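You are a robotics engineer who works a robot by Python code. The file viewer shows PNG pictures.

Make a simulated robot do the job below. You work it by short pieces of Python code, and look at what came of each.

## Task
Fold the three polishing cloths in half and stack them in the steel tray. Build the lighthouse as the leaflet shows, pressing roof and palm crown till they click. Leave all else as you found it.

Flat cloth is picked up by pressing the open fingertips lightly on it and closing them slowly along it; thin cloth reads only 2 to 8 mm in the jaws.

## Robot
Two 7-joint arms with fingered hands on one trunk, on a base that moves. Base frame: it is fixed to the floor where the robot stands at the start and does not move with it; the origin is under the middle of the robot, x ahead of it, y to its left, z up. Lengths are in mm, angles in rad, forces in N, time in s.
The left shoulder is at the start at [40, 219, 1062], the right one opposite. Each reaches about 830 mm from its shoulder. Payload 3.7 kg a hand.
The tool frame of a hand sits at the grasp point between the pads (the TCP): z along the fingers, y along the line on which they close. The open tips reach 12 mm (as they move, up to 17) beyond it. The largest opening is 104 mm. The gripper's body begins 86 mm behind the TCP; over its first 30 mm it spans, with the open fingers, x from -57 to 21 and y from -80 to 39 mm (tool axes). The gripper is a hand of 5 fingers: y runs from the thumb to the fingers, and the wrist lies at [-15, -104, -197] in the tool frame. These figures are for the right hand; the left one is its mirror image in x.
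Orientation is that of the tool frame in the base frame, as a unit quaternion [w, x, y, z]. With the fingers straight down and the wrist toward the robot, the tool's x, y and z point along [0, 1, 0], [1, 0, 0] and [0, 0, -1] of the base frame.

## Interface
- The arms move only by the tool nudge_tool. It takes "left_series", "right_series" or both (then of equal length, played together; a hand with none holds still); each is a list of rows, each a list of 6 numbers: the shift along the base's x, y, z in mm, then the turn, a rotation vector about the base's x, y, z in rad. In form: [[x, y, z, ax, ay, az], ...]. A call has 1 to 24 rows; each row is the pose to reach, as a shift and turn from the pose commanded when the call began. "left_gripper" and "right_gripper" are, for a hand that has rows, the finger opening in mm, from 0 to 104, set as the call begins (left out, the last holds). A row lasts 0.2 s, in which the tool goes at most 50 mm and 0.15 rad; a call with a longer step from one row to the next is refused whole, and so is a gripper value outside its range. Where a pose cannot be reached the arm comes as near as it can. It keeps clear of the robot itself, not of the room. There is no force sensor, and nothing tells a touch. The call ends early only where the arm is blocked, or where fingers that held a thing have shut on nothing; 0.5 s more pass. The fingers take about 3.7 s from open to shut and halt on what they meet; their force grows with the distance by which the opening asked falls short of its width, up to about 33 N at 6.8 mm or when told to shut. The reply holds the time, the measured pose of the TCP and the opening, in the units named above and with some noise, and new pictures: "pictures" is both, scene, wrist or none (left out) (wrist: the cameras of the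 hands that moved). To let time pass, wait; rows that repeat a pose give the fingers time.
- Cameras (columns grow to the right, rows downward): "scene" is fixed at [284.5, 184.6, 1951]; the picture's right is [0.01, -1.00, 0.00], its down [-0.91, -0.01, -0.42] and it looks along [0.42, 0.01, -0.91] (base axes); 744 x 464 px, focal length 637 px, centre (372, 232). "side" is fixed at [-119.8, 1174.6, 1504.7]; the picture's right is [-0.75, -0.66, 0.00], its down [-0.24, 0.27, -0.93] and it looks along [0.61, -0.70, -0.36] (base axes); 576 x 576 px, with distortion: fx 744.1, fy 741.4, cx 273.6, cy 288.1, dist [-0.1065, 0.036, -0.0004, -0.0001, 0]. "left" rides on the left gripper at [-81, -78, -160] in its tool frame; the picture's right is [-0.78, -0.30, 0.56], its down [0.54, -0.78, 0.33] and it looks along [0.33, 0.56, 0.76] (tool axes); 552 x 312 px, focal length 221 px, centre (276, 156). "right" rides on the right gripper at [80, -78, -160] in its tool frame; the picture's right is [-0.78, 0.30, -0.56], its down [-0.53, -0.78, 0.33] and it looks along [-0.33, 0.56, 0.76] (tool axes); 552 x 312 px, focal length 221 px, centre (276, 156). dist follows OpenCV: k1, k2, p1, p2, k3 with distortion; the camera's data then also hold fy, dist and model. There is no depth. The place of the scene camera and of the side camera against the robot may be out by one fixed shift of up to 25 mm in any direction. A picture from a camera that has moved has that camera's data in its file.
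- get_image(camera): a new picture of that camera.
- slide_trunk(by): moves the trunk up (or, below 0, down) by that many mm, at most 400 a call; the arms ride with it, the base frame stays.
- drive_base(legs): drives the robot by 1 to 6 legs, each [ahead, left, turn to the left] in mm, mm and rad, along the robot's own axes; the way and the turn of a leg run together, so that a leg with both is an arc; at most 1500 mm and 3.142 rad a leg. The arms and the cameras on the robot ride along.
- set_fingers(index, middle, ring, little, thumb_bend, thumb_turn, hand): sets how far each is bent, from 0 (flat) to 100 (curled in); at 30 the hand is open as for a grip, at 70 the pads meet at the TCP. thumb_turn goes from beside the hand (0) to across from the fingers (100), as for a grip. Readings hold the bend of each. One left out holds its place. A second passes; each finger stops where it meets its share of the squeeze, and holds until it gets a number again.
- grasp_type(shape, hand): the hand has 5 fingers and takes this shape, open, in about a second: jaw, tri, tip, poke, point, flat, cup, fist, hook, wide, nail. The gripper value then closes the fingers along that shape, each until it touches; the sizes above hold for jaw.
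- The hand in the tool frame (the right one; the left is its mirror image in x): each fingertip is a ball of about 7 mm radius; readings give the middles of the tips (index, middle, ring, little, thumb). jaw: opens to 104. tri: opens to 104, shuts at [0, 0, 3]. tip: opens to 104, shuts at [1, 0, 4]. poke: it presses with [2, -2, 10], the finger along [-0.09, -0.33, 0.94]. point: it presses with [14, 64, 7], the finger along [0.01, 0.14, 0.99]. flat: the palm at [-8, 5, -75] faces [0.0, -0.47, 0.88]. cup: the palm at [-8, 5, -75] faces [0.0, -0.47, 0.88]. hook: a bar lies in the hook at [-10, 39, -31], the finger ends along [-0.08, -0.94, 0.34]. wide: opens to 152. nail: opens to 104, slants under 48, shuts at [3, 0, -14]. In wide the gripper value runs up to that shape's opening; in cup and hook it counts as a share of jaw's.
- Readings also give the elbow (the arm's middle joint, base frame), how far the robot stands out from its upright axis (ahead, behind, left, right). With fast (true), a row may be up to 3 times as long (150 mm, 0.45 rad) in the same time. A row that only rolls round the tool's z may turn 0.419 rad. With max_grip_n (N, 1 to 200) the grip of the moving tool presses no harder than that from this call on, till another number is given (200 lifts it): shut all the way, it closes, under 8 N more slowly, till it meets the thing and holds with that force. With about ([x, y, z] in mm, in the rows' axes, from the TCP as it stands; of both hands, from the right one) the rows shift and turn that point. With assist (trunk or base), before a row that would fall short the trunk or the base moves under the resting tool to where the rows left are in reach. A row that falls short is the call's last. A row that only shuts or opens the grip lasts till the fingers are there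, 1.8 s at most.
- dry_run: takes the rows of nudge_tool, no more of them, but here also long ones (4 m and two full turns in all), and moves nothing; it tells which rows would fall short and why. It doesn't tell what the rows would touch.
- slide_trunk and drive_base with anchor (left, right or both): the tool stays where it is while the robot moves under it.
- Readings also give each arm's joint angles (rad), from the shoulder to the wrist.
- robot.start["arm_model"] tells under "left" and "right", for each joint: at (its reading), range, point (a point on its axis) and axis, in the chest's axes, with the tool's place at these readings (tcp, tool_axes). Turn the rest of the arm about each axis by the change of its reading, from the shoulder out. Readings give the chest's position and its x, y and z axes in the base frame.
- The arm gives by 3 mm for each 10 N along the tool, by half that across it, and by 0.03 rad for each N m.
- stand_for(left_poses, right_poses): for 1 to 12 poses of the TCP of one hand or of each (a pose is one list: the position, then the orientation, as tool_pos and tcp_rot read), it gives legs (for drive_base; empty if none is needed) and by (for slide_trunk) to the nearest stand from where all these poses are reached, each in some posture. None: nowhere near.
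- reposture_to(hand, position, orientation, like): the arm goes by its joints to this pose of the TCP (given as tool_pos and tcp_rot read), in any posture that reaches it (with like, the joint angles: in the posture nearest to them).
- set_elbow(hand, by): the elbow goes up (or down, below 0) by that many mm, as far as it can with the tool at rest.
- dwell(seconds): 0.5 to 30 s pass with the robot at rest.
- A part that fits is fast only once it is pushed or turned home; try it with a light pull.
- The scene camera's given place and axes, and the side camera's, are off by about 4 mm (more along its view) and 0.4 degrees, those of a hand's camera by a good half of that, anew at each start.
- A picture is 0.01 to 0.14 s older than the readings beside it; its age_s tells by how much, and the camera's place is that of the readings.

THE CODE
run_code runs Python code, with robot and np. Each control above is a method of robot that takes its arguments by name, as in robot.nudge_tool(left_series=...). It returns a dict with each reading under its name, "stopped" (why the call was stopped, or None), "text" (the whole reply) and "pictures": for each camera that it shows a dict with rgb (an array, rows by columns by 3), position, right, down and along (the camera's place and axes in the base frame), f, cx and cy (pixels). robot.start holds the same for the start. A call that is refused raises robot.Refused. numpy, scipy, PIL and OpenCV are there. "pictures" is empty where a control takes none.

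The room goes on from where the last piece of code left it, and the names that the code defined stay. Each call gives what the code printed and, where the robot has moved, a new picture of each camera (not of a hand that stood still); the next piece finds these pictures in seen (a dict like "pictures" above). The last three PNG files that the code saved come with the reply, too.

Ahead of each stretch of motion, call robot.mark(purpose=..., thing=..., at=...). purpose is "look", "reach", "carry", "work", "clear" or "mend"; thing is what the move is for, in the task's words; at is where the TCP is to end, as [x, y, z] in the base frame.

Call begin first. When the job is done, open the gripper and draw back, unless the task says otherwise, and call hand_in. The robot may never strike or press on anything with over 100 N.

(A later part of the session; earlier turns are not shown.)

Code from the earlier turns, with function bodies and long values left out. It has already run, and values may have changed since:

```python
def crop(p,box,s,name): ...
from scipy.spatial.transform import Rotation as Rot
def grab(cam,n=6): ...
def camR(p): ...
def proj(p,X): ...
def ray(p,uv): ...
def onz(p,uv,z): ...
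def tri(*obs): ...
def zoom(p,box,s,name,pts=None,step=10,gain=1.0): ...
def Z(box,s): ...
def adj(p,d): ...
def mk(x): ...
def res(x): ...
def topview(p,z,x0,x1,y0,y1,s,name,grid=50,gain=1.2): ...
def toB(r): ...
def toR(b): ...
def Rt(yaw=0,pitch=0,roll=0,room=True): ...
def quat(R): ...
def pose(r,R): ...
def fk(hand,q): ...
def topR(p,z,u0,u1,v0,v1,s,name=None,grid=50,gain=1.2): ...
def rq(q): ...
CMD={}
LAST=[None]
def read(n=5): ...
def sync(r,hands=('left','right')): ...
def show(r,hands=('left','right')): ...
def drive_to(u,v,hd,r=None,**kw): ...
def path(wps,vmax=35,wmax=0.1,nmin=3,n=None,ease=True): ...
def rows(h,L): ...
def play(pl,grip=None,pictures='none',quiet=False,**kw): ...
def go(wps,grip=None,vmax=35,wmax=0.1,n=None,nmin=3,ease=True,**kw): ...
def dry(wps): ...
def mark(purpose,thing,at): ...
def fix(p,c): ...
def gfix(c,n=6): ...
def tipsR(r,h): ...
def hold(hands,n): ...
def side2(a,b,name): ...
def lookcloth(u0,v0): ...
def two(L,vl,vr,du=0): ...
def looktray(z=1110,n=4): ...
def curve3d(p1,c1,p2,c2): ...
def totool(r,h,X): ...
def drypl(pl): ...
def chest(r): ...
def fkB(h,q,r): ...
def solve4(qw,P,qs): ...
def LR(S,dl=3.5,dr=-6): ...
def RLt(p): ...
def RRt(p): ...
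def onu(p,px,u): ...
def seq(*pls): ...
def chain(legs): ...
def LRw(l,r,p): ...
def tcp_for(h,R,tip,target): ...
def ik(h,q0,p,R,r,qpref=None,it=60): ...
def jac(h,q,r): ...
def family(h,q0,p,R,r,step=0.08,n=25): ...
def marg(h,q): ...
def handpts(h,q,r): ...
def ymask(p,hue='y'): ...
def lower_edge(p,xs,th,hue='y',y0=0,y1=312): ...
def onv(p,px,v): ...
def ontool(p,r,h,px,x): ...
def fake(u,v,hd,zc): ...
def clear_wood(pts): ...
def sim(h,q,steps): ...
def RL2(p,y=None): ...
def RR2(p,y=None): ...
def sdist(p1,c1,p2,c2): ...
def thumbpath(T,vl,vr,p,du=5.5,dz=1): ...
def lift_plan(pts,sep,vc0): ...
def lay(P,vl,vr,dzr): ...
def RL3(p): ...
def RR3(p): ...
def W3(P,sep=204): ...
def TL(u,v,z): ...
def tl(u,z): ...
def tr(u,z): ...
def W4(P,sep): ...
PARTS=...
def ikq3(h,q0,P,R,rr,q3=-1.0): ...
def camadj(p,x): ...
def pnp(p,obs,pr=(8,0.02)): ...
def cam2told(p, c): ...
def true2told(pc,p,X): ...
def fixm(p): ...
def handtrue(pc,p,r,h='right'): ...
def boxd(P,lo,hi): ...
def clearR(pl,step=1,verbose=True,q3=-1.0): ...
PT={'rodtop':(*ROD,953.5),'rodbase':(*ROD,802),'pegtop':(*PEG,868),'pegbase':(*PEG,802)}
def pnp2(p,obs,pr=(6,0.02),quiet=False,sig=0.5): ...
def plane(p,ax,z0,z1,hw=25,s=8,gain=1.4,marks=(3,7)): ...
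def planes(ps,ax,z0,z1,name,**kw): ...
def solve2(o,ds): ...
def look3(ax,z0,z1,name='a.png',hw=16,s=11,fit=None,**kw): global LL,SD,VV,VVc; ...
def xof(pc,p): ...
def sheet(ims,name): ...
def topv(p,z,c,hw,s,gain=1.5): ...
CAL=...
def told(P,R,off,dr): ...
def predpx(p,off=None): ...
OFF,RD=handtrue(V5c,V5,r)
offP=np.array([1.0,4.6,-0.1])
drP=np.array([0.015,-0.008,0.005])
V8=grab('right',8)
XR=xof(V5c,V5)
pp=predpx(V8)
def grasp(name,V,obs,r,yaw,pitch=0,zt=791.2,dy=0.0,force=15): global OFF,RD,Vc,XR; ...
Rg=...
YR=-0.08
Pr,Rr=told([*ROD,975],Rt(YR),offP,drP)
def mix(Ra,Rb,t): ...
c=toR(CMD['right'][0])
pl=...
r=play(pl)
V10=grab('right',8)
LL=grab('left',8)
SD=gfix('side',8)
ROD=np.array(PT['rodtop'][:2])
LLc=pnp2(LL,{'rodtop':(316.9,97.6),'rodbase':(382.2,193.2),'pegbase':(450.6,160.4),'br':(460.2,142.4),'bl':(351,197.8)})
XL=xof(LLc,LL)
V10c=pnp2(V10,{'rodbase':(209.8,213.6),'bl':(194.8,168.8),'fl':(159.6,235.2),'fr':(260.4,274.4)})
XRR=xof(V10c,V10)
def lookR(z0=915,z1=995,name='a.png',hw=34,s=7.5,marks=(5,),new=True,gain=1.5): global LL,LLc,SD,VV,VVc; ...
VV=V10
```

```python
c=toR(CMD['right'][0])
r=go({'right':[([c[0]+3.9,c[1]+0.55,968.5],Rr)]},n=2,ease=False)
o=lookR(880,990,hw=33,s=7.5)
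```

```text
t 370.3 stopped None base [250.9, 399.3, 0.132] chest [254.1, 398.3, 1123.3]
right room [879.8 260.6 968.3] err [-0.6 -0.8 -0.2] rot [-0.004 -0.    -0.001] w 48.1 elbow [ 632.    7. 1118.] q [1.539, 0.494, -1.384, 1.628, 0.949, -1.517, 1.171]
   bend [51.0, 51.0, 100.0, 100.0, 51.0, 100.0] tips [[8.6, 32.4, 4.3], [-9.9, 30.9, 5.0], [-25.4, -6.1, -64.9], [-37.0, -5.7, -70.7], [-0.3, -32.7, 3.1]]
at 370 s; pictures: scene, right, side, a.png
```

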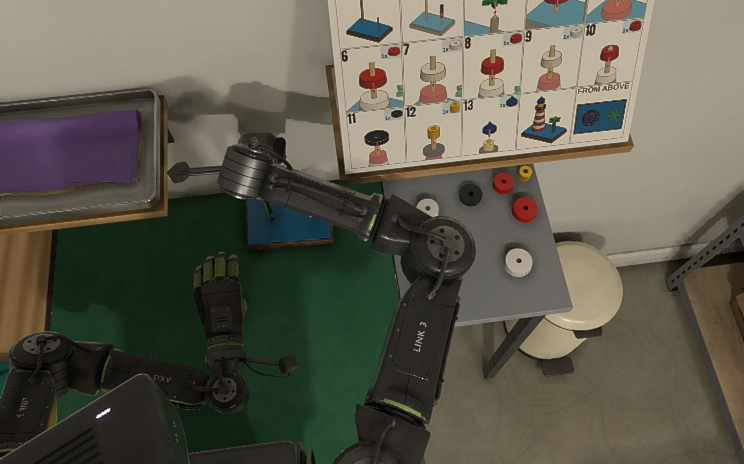

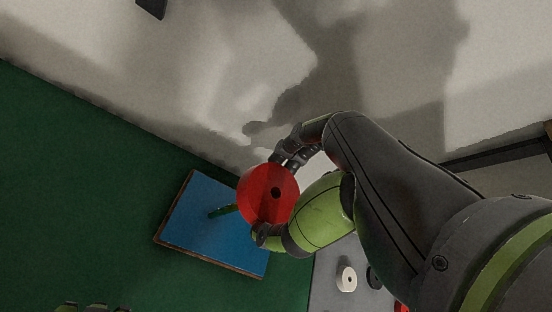

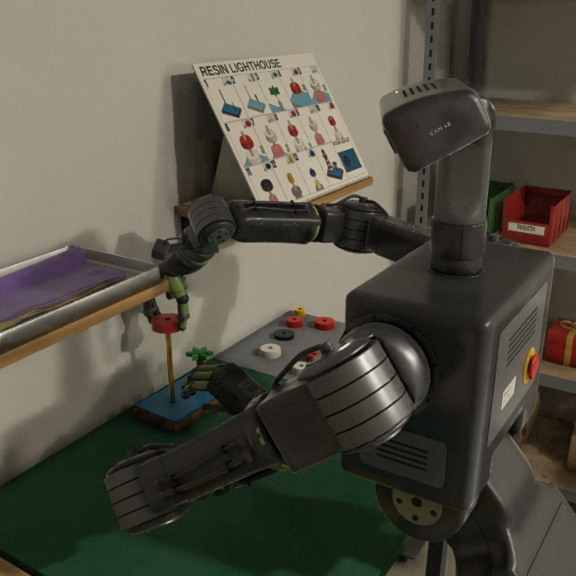

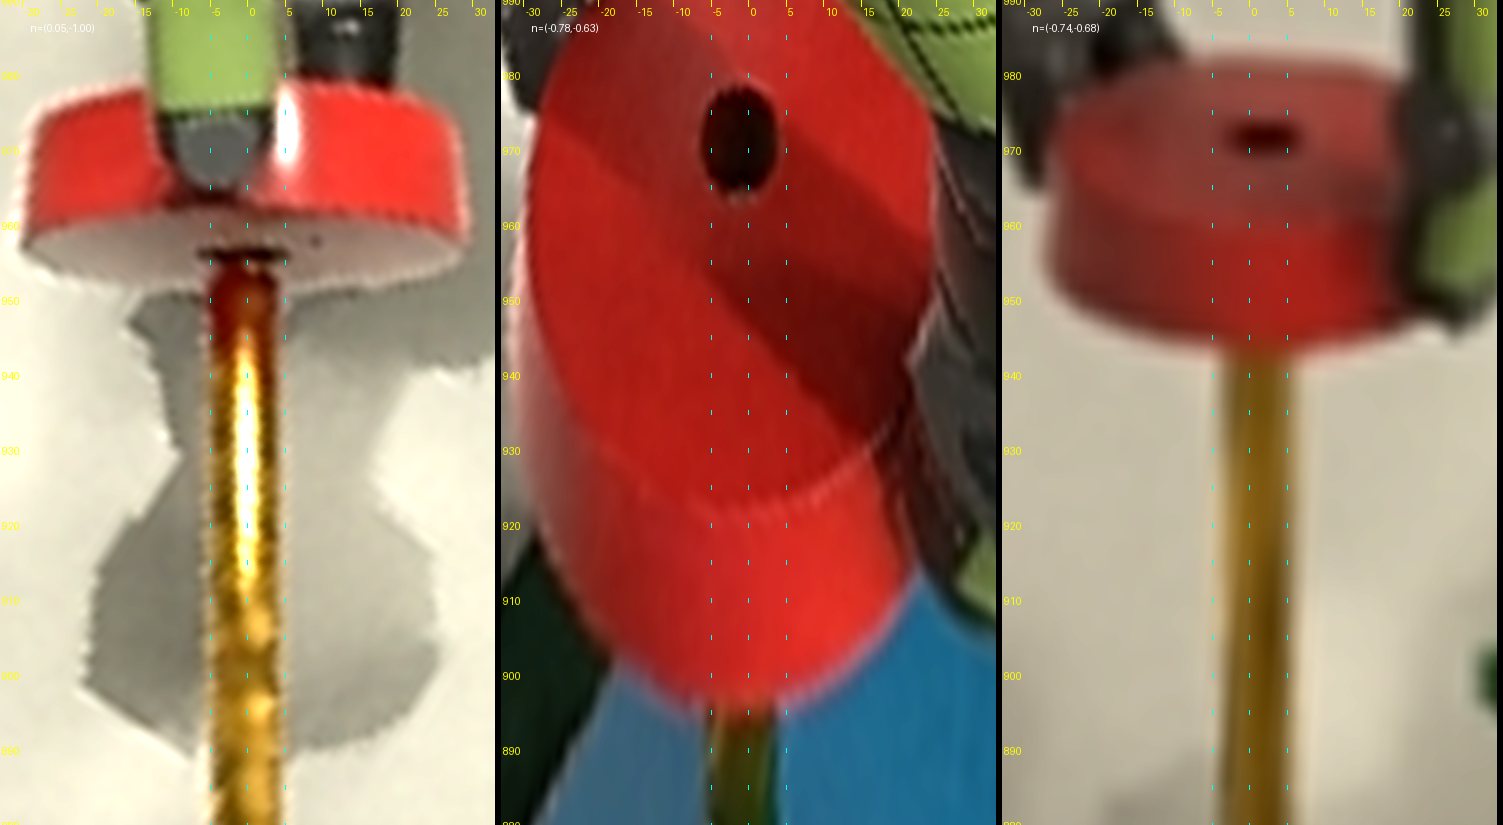

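```python
c=toR(CMD['right'][0]); CR=c.copy()
def thread(c,zend,R):
    z0=c[2]; zs=[z0-2.5,z0-6,z0-12]
    while zs[-1]-zend>20: zs.append(zs[-1]-min(16,(zs[-1]-zend)/2))
    zs+= [zend+(zs[-1]-zend)*0.35,zend]
    return play({'right':[(toB([c[0],c[1],z]),R) for z in zs]})
r=thread(c,892,Rr)
o=lookR(795,965,hw=40,s=5.5)
```

```text
t 372.3 stopped None base [250.9, 399.3, 0.132] chest [254.2, 398.3, 1126.3]
right room [880.  260.4 891.9] err [-0.4 -1.  -0.1] rot [-0.006 -0.001 -0.001] w 47.2 elbow [ 627.    5. 1082.] q [1.405, 0.501, -1.454, 1.632, 0.819, -1.405, 1.232]
   bend [51.0, 51.0, 100.0, 100.0, 54.0, 100.0] tips [[8.6, 32.4, 4.3], [-8.5, 31.1, 4.2], [-25.6, -4.0, -65.1], [-37.0, -5.7, -70.7], [-0.3, -32.7, 3.1]]
at 372 s; pictures: scene, right, side, a.png
```

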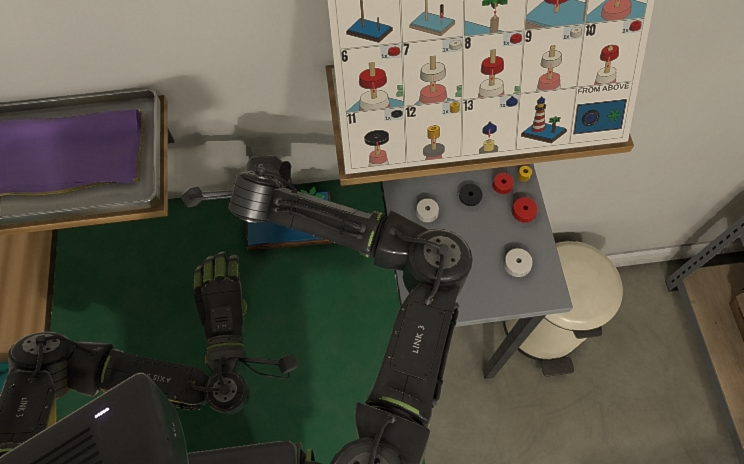

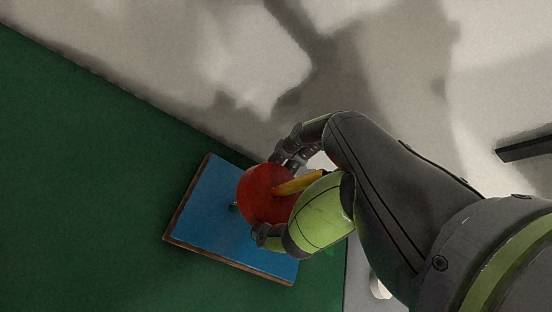

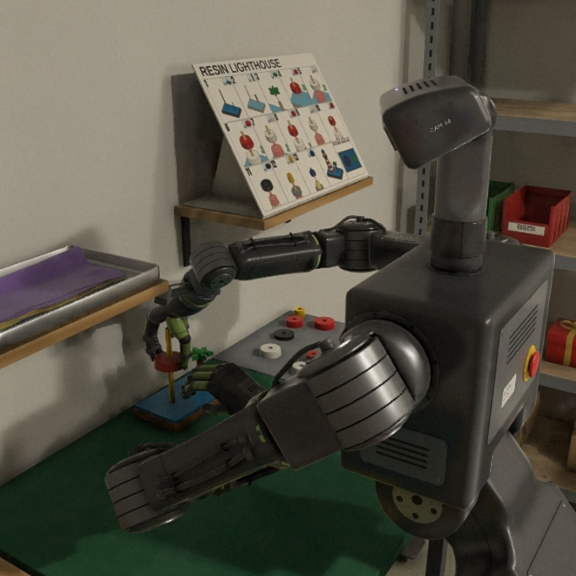

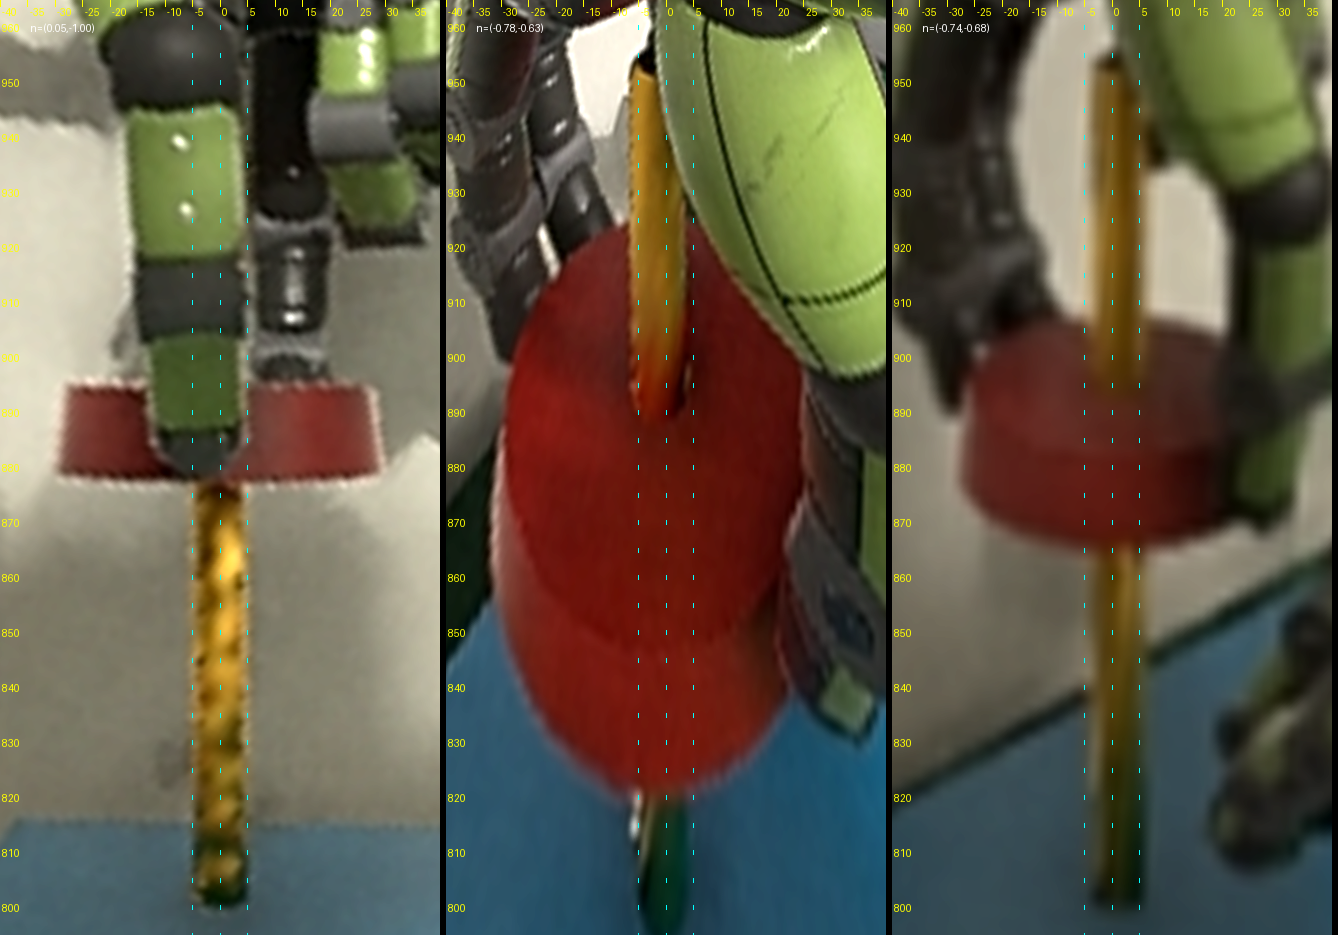

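```python
def calib(P,yaw):
    w=np.array([1/(40+np.linalg.norm(c[0][:2]-np.array(P[:2]))+60*abs(c[1]-yaw))**3 for c in CAL]); w/=w.sum()
    return sum(a*c[2] for a,c in zip(w,CAL)),sum(a*c[3] for a,c in zip(w,CAL))
def plan_to(name,yaw,pitch=0,zt=791.2,hov=18,via=None):
    P=[*PARTS[name][:2],zt]; off,dr=calib(P,yaw); Pg,Rg=told(P,Rt(yaw,pitch),off,dr)
    c=toR(CMD['right'][0]); R0=CMD['right'][1]; z1=max(c[2]+14,908)
    Re=lambda y: told([0,0,0],Rt(y),offP,drP)[1]
    w=[([c[0]-1,c[1]-14,z1-2],R0),([c[0]-14,c[1]-42,z1+2],Re(-0.17)),([795,185,min(z1+2,935)],Re(-0.36))]
    w+=via or [([750,50,880],mix(Re(-0.4),Rg,0.5))]
    w+=[(Pg+[0,22,hov+26],Rg),(Pg+[0,0,hov],Rg)]
    return path({'right':w},vmax=42),Pg,Rg
def leave_to(prev,name,label,yaw,opening,first,**kw):
    global V,pp,LL,r
    pl,Pg,Rg=plan_to(name,yaw,**kw)
    out=clearR(pl,1,False,-1.45)
    assert out[:,6].min()>47 and out[:,7].min()>52 and out[:,8].min()>35,out.round(0)
    c=toR(CMD['right'][0]); mark('clear',prev,c+[-14,-42,16])
    play(hold(['right'],1),grip=first,quiet=True)
    mark('reach',label,Pg)
    r=play(pl,grip=opening)
    V=grab('right',8); pp=predpx(V); print(pp)
    zoom(V,(0,0,552,312),2.5,'a.png',step=20,pts=[pp[k] for k in pp if k not in DONE])
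    LL=grab('left',8); planes([camadj(LL,XL)],ROD,795,990,'b.png',hw=40,s=4.5,marks=(5,),gain=1.3)
    return Pg,Rg
DONE=['trunk','crown','R1']
Pg,Rg=leave_to('red ring 1','W2','white ring 2',-0.55,72,66)
```

```text
min forearm,hand,cam,cam-tray [50. 88. 97. 52.] q [ 1.06  1.57 -1.45  1.69  0.9  -0.76  1.03]
t 378.2 stopped None base [250.9, 399.3, 0.132] chest [253.1, 396.1, 1126.0]
right room [ 726.5 -210.3  809.7] err [-0.6 -1.1  0.2] rot [0.001 0.004 0.003] w 72.7 elbow [ 360. -176. 1120.] q [1.082, 1.574, -1.47, 1.698, 0.911, -0.763, 1.019]
   bend [42.0, 42.0, 95.0, 96.0, 42.0, 99.0] tips [[9.1, 42.1, 4.0], [-8.1, 42.8, 4.3], [-24.8, -8.3, -54.9], [-36.5, -8.2, -61.9], [0.3, -44.4, 3.0]]
{'trunk': [236.7, 302.6], 'crown': [202.4, 156.9], 'R1': [65.3, 292.3], 'W2': [263.9, 192.7], 'R3': [279.9, 97.5], 'W4': [47.6, 10.3], 'R5': [250.5, 44.2], 'W6': [-99.1, 140.6], 'R7': [78.9, 142.1], 'gallery': [185.9, 37.3], 'lantern': [283.9, 44.3], 'roof': [-248.2, 321.3]}
at 378 s; pictures: scene, right, side, a.png, b.png
```

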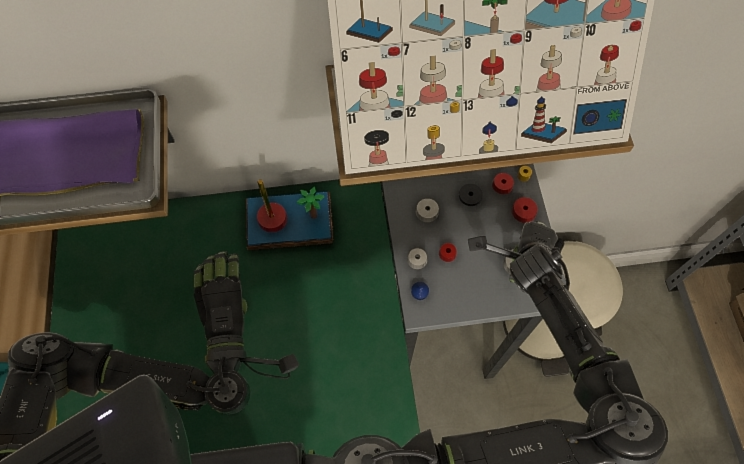

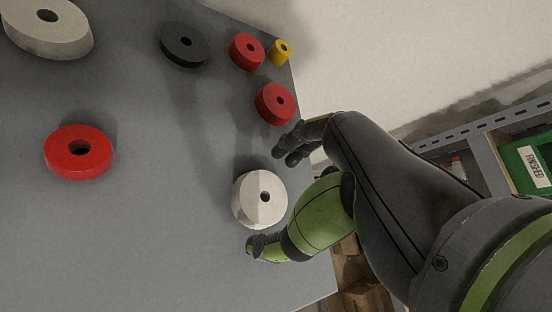

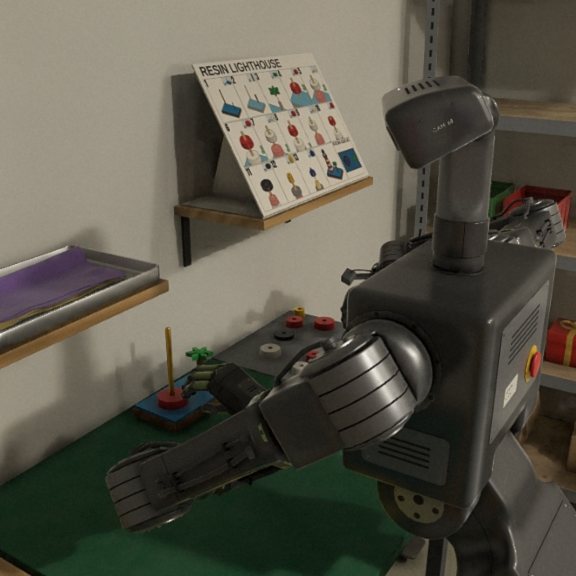

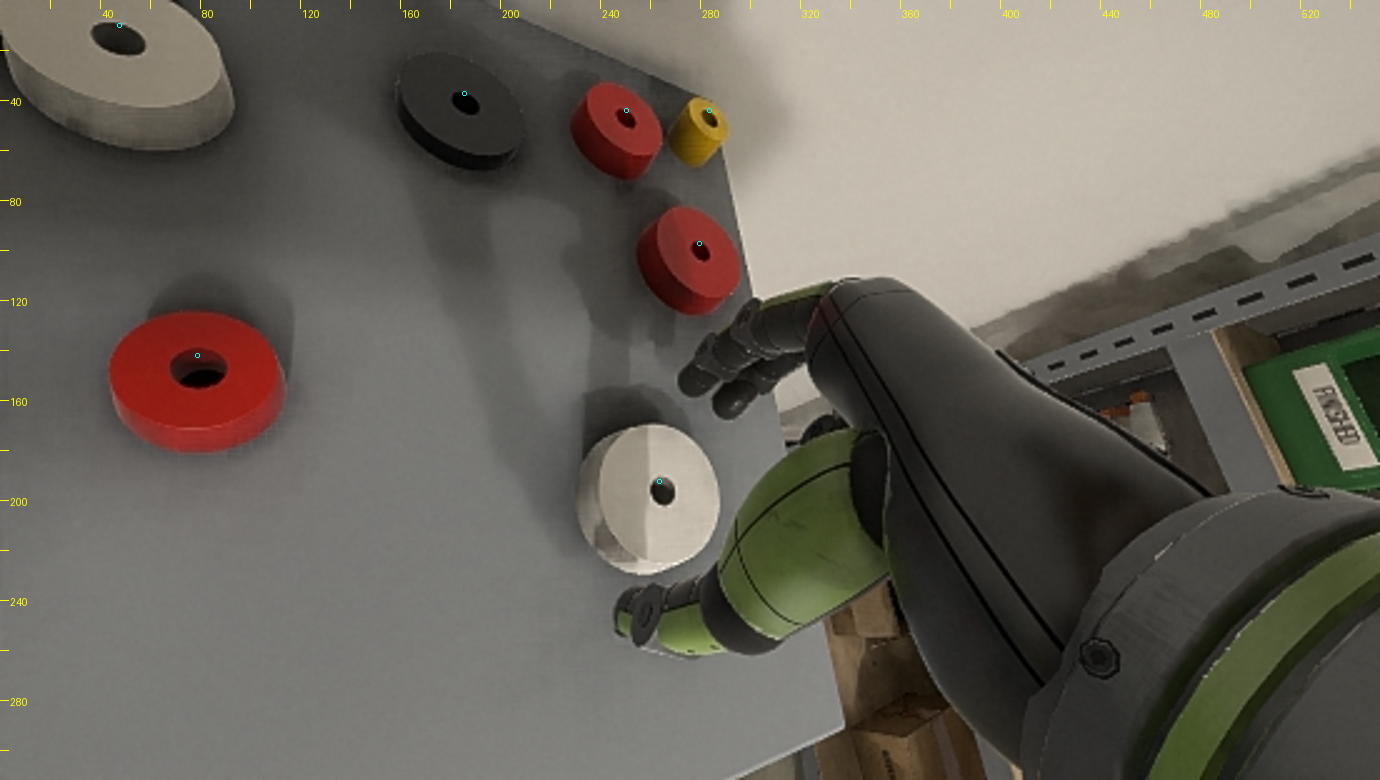

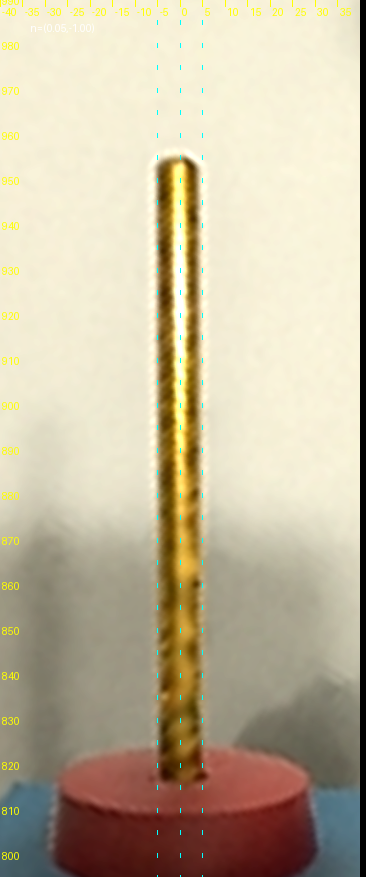

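```python
r,V9b,Pg,Rg=grasp('W2',V,{'W4':(47.4,15.6),'gallery':(186.2,41),'R5':(250.5,47.3),'lantern':(284.2,47.4),'R3':(280.4,100.5),'R7':(79.4,147.3),'W2':(265,196.4)},r,-0.55)
```

```text
dpos [ 2.1  3.6 -0.4] drot [ 0.028 -0.014 -0.005] {'W4': [0.3, -0.3], 'gallery': [-0.1, 0.0], 'R5': [0.1, 0.1], 'lantern': [-0.3, -0.2], 'R3': [-0.1, -0.0], 'R7': [-0.1, 0.2], 'W2': [0.0, 0.0]}
true TCP [ 732.5 -203.8  808.4] offset [ 6.   6.5 -1.3] drot [ 0.028 -0.014 -0.005]
W2 at [ 732.3 -202.8  793.5]
shift [ -0.5   0.3 -17. ]
t 381.4 stopped None base [250.9, 399.3, 0.132] chest [253.0, 396.2, 1126.0]
right room [ 726.7 -209.7  793.1] err [ 0.1 -0.7  0.6] rot [ 0.    -0.003  0.001] w 43.3 elbow [ 365. -176. 1116.] q [1.054, 1.553, -1.487, 1.677, 0.871, -0.728, 1.063]
   bend [54.0, 55.0, 99.0, 100.0, 53.0, 100.0] tips [[8.9, 28.2, 4.0], [-7.6, 27.5, 4.2], [-24.9, -7.6, -62.2], [-36.6, -7.7, -67.5], [0.1, -32.7, 3.0]]
at 381 s; pictures: scene, right, side, c.png
```

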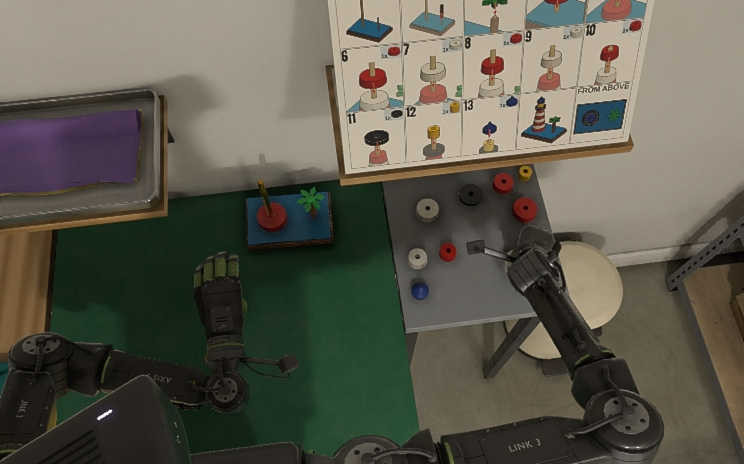

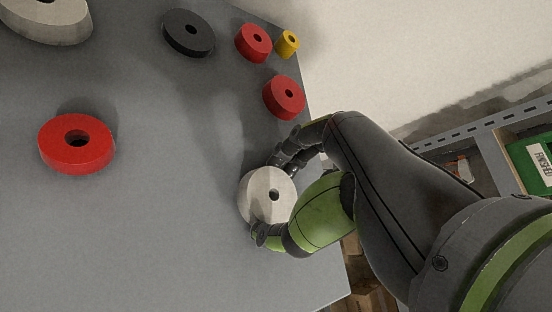

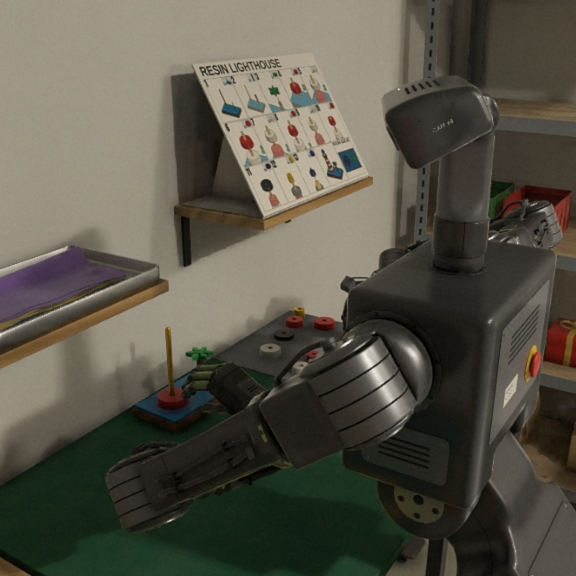

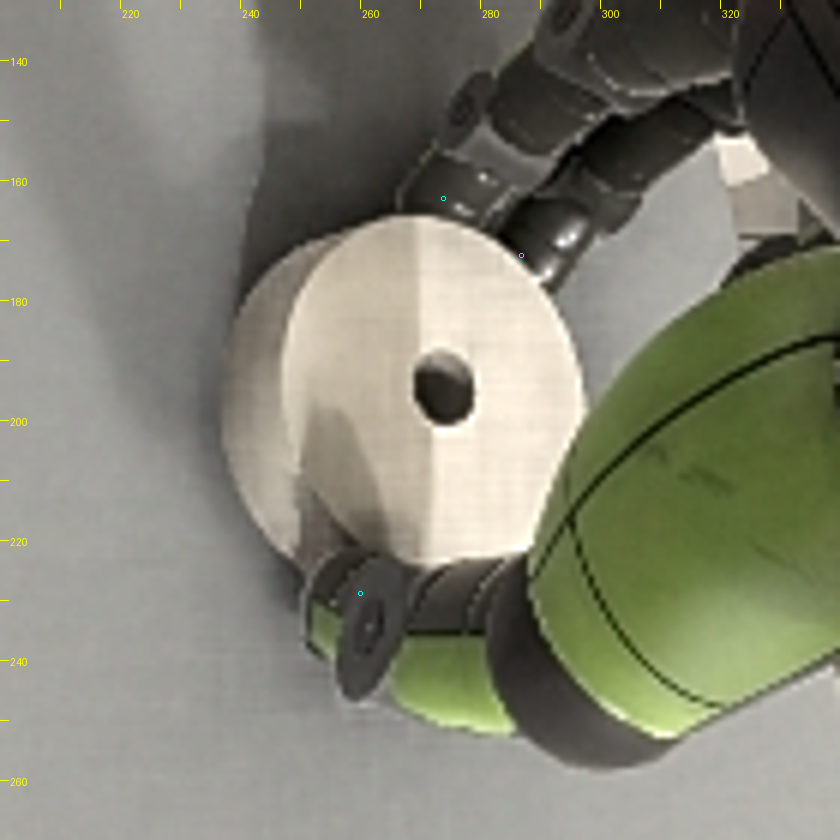

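```python
def holetool(V,r,px,zt):
    o,d=ray(fixm(V),px); R=rq(r['right_tcp_rot']); o=R.inv().apply(o-np.array(r['right_tool_pos'])); d=R.inv().apply(d); return o+(zt-o[2])/d[2]*d
H1=holetool(V9b,r,(275.8,192.7),-2.2); print(H1)
def carry(label,Vh,px,ztool,zend,zh=971.5,via=None,Rr_=None):
    global r,o
    Rr_=Rr_ or Rr
    H=holetool(Vh,LAST[0],px,ztool); d=toR(Rr.apply((H-H1)*[1,1,0])); print('hole in tool',H.round(1),'shift',-d.round(1))
    Pr=np.array([CR[0]-d[0],CR[1]-d[1],zh]); c=toR(CMD['right'][0]); Rg=CMD['right'][1]
    w=[(c+[0,1,30],Rg)]+(via or [([725,30,885],mix(Rg,Rr,0.35))])+[([782,180,962],mix(Rg,Rr,0.75)),(Pr+[-30,-13,7],Rr_),(Pr,Rr_)]
    pl=path({'right':w},vmax=42)
    out=clearR(pl,1,False,-1.45)
    assert out[:,6].min()>47 and out[:,7].min()>52 and out[:,8].min()>35,out.round(0)
    mark('carry',label,[Pr[0],Pr[1],zend])
    r=play(pl); o=lookR(885,992,hw=33,s=7.5)
carry('white ring 2',V9b,(274,194.6),-1.7,892)
```

```text
[ 0.03  -0.534 -2.2  ]
hole in tool [ 0.8 -2.7 -1.7] shift [ 2.1 -1.  -0. ]
min forearm,hand,cam,cam-tray [ 50.  58. 106.  39.] q [ 1.58  0.49 -1.45  1.6   0.99 -1.47  1.18]
Traceback (most recent call last):
  File "code182", line 15, in <module>
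    carry('white ring 2',V9b,(274,194.6),-1.7,892)
    ~~~~~^^^^^^^^^^^^^^^^^^^^^^^^^^^^^^^^^^^^^^^^^
  File "code182", line 14, in carry
    r=play(pl); o=lookR(885,992,hw=33,s=7.5)
  File "code10", line 53, in play
    r=robot.nudge_tool(**a,**kw)
Refused: row 7 steps farther than a row can; nothing moved
at 381 s; pictures: scene, side
```

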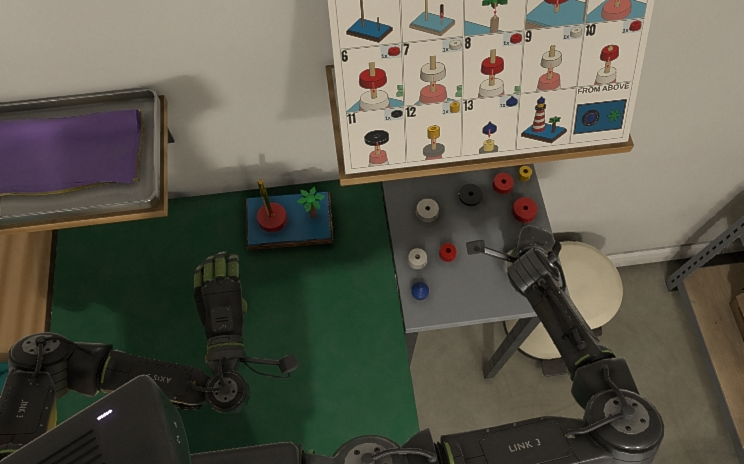

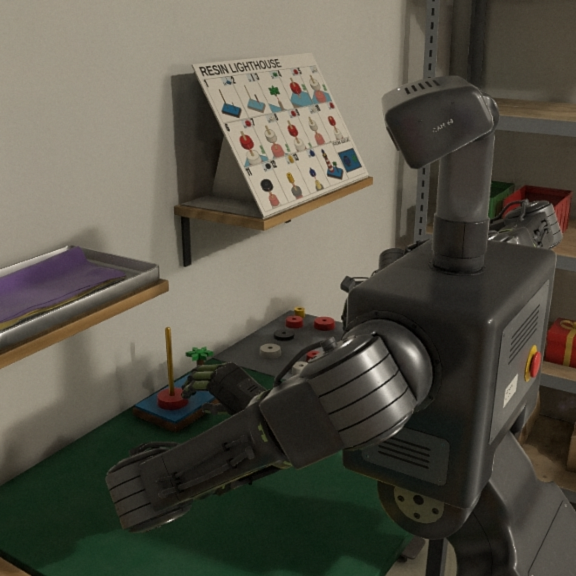

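```python
_path=path
def path(wps,vmax=35,wmax=0.1,nmin=3,n=None,ease=True):
    pl=_path(wps,vmax,wmax,nmin,n,ease)
    while True:
        ok=True
        for h in pl:
            L=[CMD[h]]+pl[h]
            if max(np.linalg.norm(a[0]-b[0]) for a,b in zip(L,L[1:]))>48 or max((a[1]*b[1].inv()).magnitude() for a,b in zip(L,L[1:]))>0.14: ok=False
        if ok: return pl
        pl=_path(wps,vmax,wmax,nmin,len(pl[h])+1,ease)
carry('white ring 2',V9b,(274,194.6),-1.7,892)
```

```text
hole in tool [ 0.8 -2.7 -1.7] shift [ 2.1 -1.  -0. ]
min forearm,hand,cam,cam-tray [ 50.  60. 106.  39.] q [ 1.58  0.49 -1.45  1.6   0.99 -1.47  1.18]
t 386.6 stopped None base [250.9, 399.3, 0.132] chest [254.2, 398.2, 1125.5]
right room [881.6 259.2 971.7] err [-0.9 -1.3  0.2] rot [ 0.002 -0.001 -0.002] w 42.2 elbow [ 631.    6. 1120.] q [1.536, 0.496, -1.379, 1.623, 0.949, -1.513, 1.164]
   bend [54.0, 55.0, 100.0, 100.0, 55.0, 100.0] tips [[8.9, 28.2, 4.0], [-7.6, 27.5, 4.2], [-25.4, -3.6, -65.2], [-37.1, -5.0, -71.4], [1.3, -33.2, 2.9]]
at 387 s; pictures: scene, right, side, a.png
```

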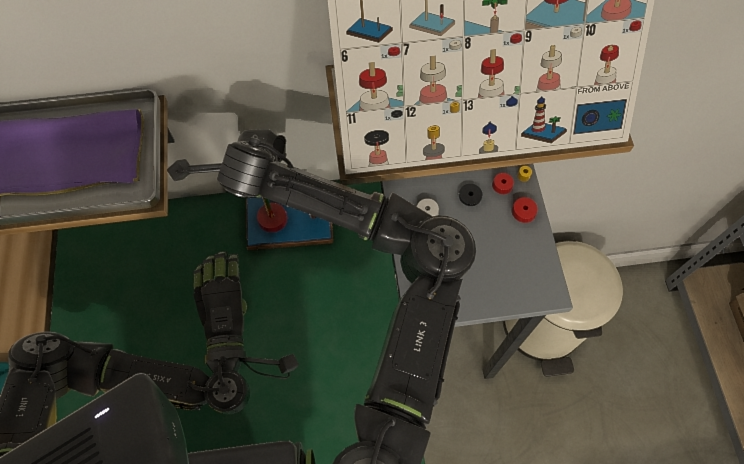

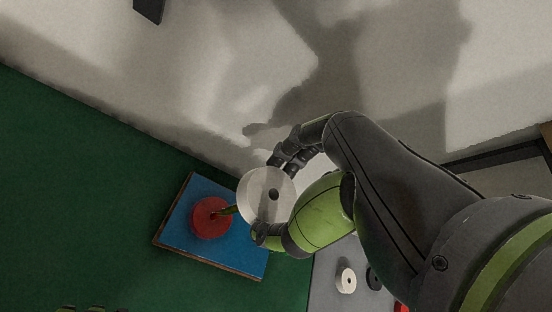

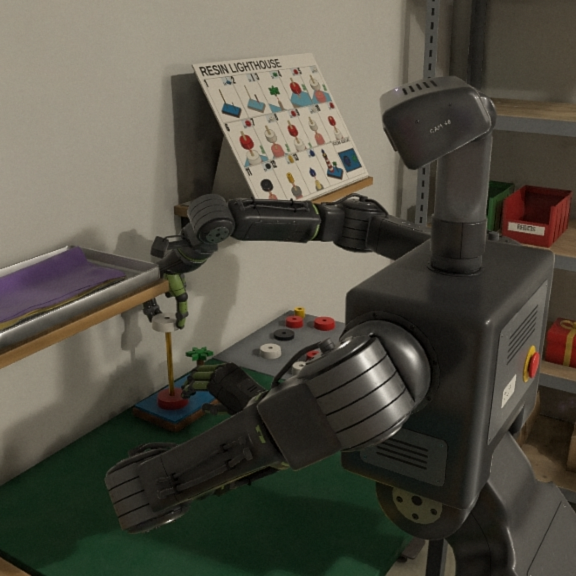

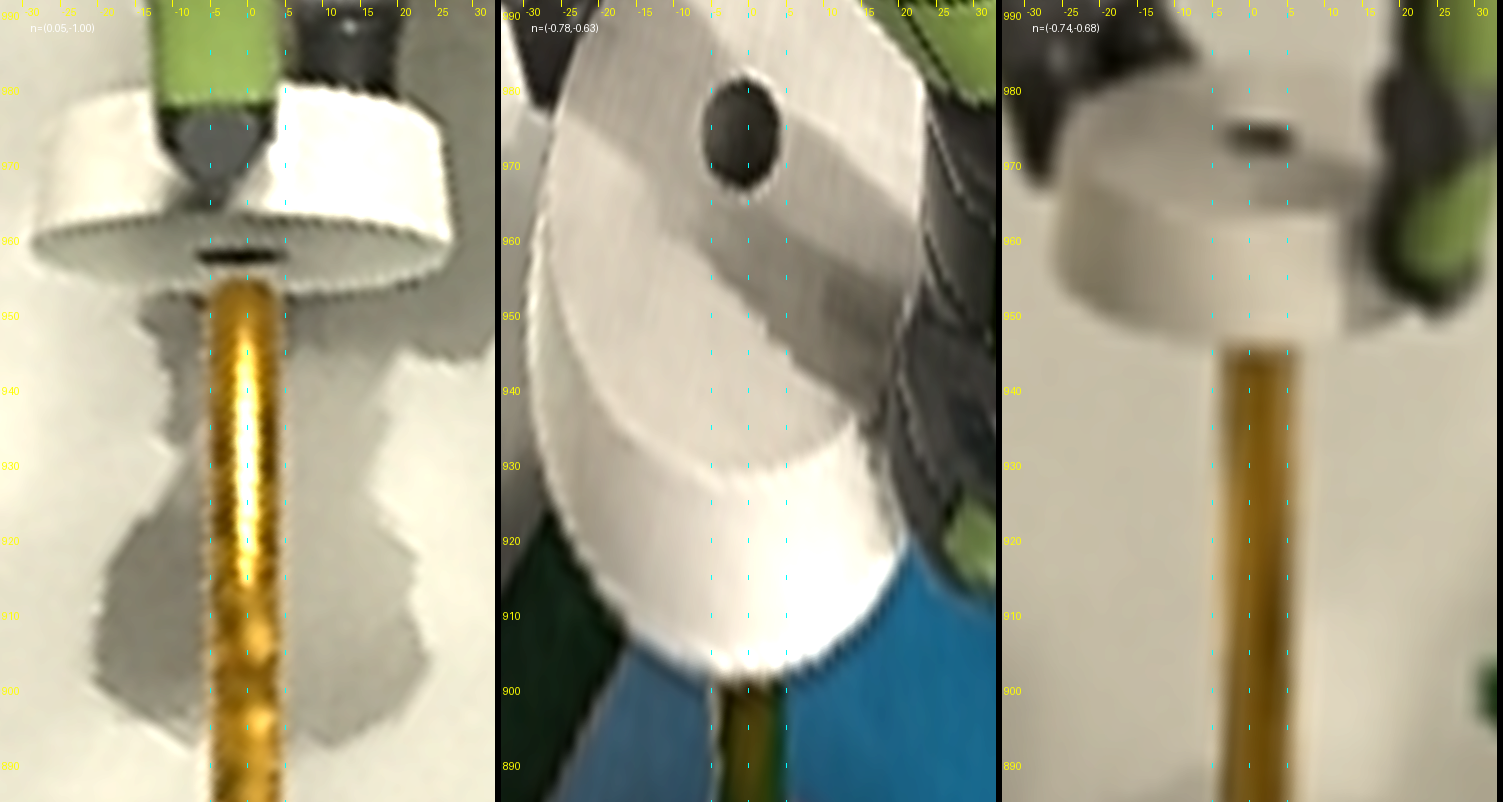

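```python
def thread_ok(d,zend):
    global r
    w0=LAST[0]['right_width']; c=toR(CMD['right'][0])+[d[0],d[1],0]
    r=thread(c,zend,CMD['right'][1]); e=toR(np.array(r['right_tool_pos'])-CMD['right'][0])
    assert r['stopped'] is None and abs(e[2])<2 and abs(r['right_width']-w0)<4,'check threading'
thread_ok((-0.35,-0.35),892); DONE.append('W2')
Rm=told([0,0,0],Rt(-0.55),offP,np.array([0.024,-0.01,0]))[1]
Pg,Rg=leave_to('white ring 2','R3','red ring 3',-0.6,68,60,via=[([765,60,878],Rm),([800,-110,845],Rm)])
```

```text
t 388.6 stopped None base [250.9, 399.3, 0.132] chest [254.2, 398.3, 1125.9]
right room [881.5 259.2 892.4] err [-0.6 -0.9  0.4] rot [-0.    -0.002 -0.001] w 42.2 elbow [ 627.    4. 1082.] q [1.407, 0.504, -1.456, 1.628, 0.822, -1.396, 1.23]
   bend [54.0, 55.0, 100.0, 100.0, 55.0, 100.0] tips [[8.9, 28.2, 4.0], [-9.1, 26.7, 3.5], [-25.4, -3.6, -65.2], [-37.1, -5.0, -71.4], [-0.3, -32.4, 3.1]]
min forearm,hand,cam,cam-tray [48. 85. 94. 53.] q [ 1.2   1.21 -1.45  1.13  1.09 -0.79  0.74]
t 394.7 stopped None base [250.9, 399.3, 0.132] chest [253.6, 396.0, 1125.5]
right room [ 836.9 -248.3  809.3] err [ 0.  -0.2 -0. ] rot [-0.    -0.003 -0.001] w 68.0 elbow [ 462. -151. 1082.] q [1.197, 1.222, -1.44, 1.147, 1.08, -0.796, 0.745]
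   bend [43.0, 44.0, 95.0, 96.0, 44.0, 100.0] tips [[9.0, 41.2, 4.0], [-9.0, 40.5, 4.3], [-25.1, -6.9, -55.1], [-36.6, -7.7, -61.8], [-0.2, -40.7, 2.5]]
{'trunk': [193.9, 774.7], 'crown': [155.8, 344.2], 'R1': [-138.5, 827.5], 'W2': [248.2, 363.1], 'R3': [265.9, 196.0], 'W4': [-127.9, 188.7], 'R5': [224.7, 128.8], 'W6': [-620.4, 698.8], 'R7': [-79.2, 437.5], 'gallery': [131.8, 146.1], 'lantern': [268.4, 116.8], 'roof': [-2875.0, 3368.8]}
at 395 s; pictures: scene, right, side, a.png, b.png
```

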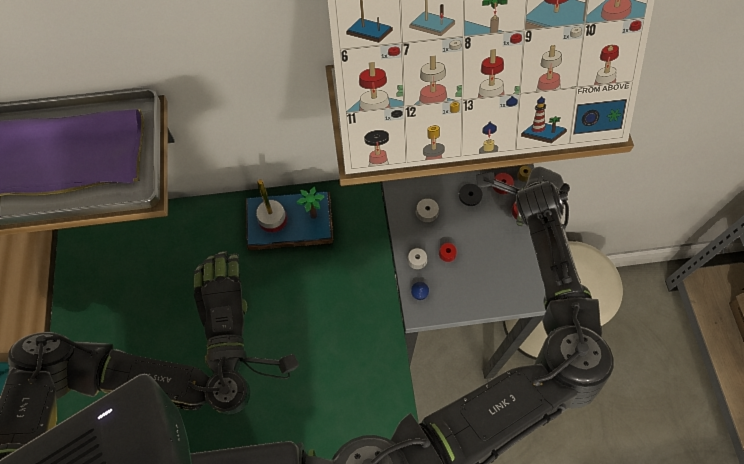

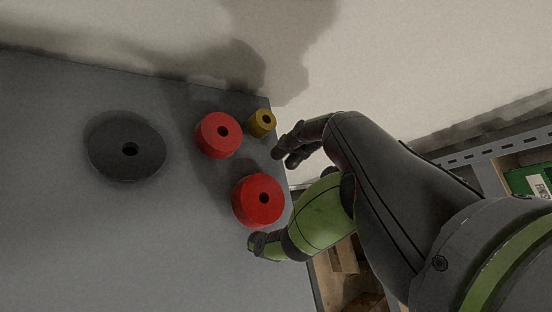

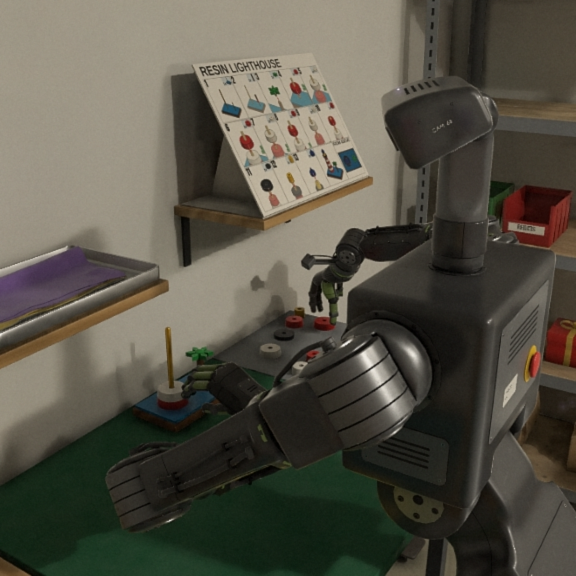

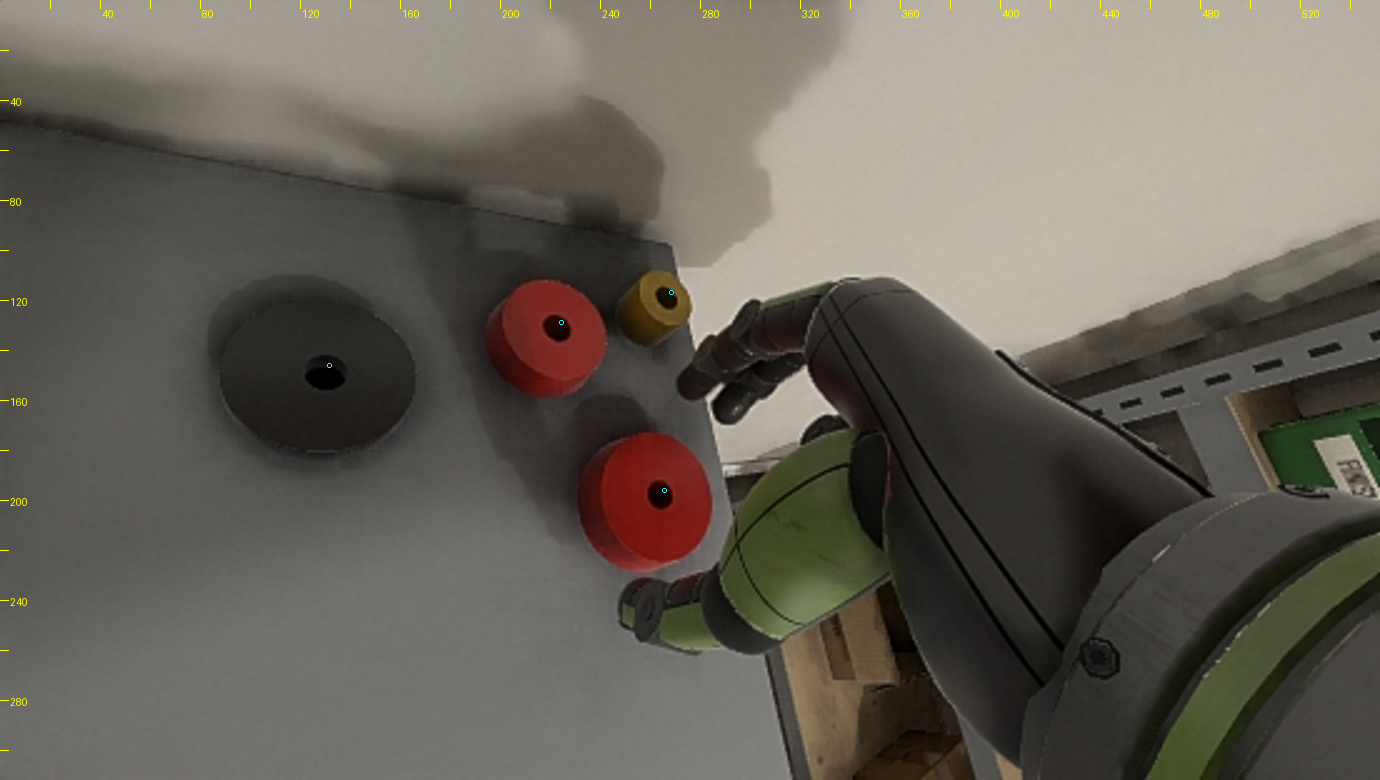

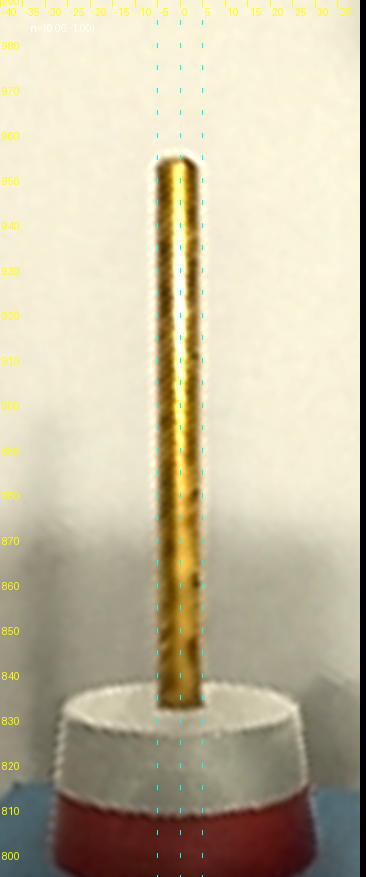

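```python
def grasp(name,V,obs,r,yaw,pitch=0,zt=791.2,dy=0.0,force=15,X=None):
    global OFF,RD,XR,Vc
    Vc=pnp2(camadj(V,XR),obs,pr=(2.5,0.006)); OFF,RD=handtrue(Vc,V,r); XR=xof(Vc,V)
    CAL.append((toR(r['right_tool_pos']),yaw,OFF.copy(),toR(RD.as_rotvec())))
    if X is None: X=toR(onz(Vc,obs[name],PARTS[name][2]))
    print(name,'at',np.round(X,1))
    R=Rt(yaw,pitch); P=np.array([X[0],X[1],zt])-toR(R.apply([0.2,dy,0]))*[1,1,0]
    e=toR(np.array(r['right_tool_pos'])-CMD['right'][0]); e[2]=0
    Pg,Rg=told(P,R,OFF,toR(RD.as_rotvec())); Pg=Pg-0.5*e
    c=toR(CMD['right'][0]); print('shift',(Pg-c).round(1)); assert np.linalg.norm((Pg-c)[:2])<8
    r=go({'right':[([Pg[0],Pg[1],c[2]*0.55+Pg[2]*0.45],Rg),(Pg,Rg)]},n=4,quiet=True)
    r=play(hold(['right'],2),grip=0,max_grip_n=force)
    V=grab('right',6)
    tp=np.array(r['right_tool_pos'])+rq(r['right_tcp_rot']).apply(r['right_fingertips'])
    zoom(V,(200,130,340,270),6,'c.png',pts=proj(fixm(V),tp[[0,1,4]]),gain=1.3)
    print('top in tool z',round(toR(r['right_tool_pos'])[2]+OFF[2]-PARTS[name][2],1))
    return r,V,Pg,Rg
r,Vh,Pg,Rg=grasp('R3',V,{'gallery':(130.5,149),'R5':(223,131.2),'lantern':(266.8,118.9),'R3':(264.2,198)},r,-0.6,dy=-1)
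```

```text
dpos [ 1.  -0.5  2.1] drot [-0.001 -0.002 -0.   ] {'gallery': [-0.1, -0.0], 'R5': [0.1, -0.1], 'lantern': [-0.0, 0.0], 'R3': [0.0, 0.0]}
true TCP [ 844.1 -242.5  810.1] offset [7.2 5.7 0.8] drot [ 0.026 -0.016 -0.005]
R3 at [ 842.7 -241.6  793.8]
shift [ -0.7   0.1 -19. ]
t 397.9 stopped None base [250.9, 399.3, 0.132] chest [253.5, 396.1, 1125.5]
right room [ 836.  -248.7  790.6] err [-0.2 -0.7  0.2] rot [-0.003 -0.005 -0.001] w 40.7 elbow [ 465. -148. 1076.] q [1.161, 1.203, -1.445, 1.121, 1.07, -0.752, 0.761]
   bend [54.0, 55.0, 100.0, 100.0, 55.0, 100.0] tips [[8.3, 26.5, 3.1], [-8.8, 27.0, 3.9], [-25.4, -6.9, -62.6], [-36.0, -6.6, -67.8], [-0.2, -30.2, 3.1]]
top in tool z -2.4
at 398 s; pictures: scene, right, side, c.png
```

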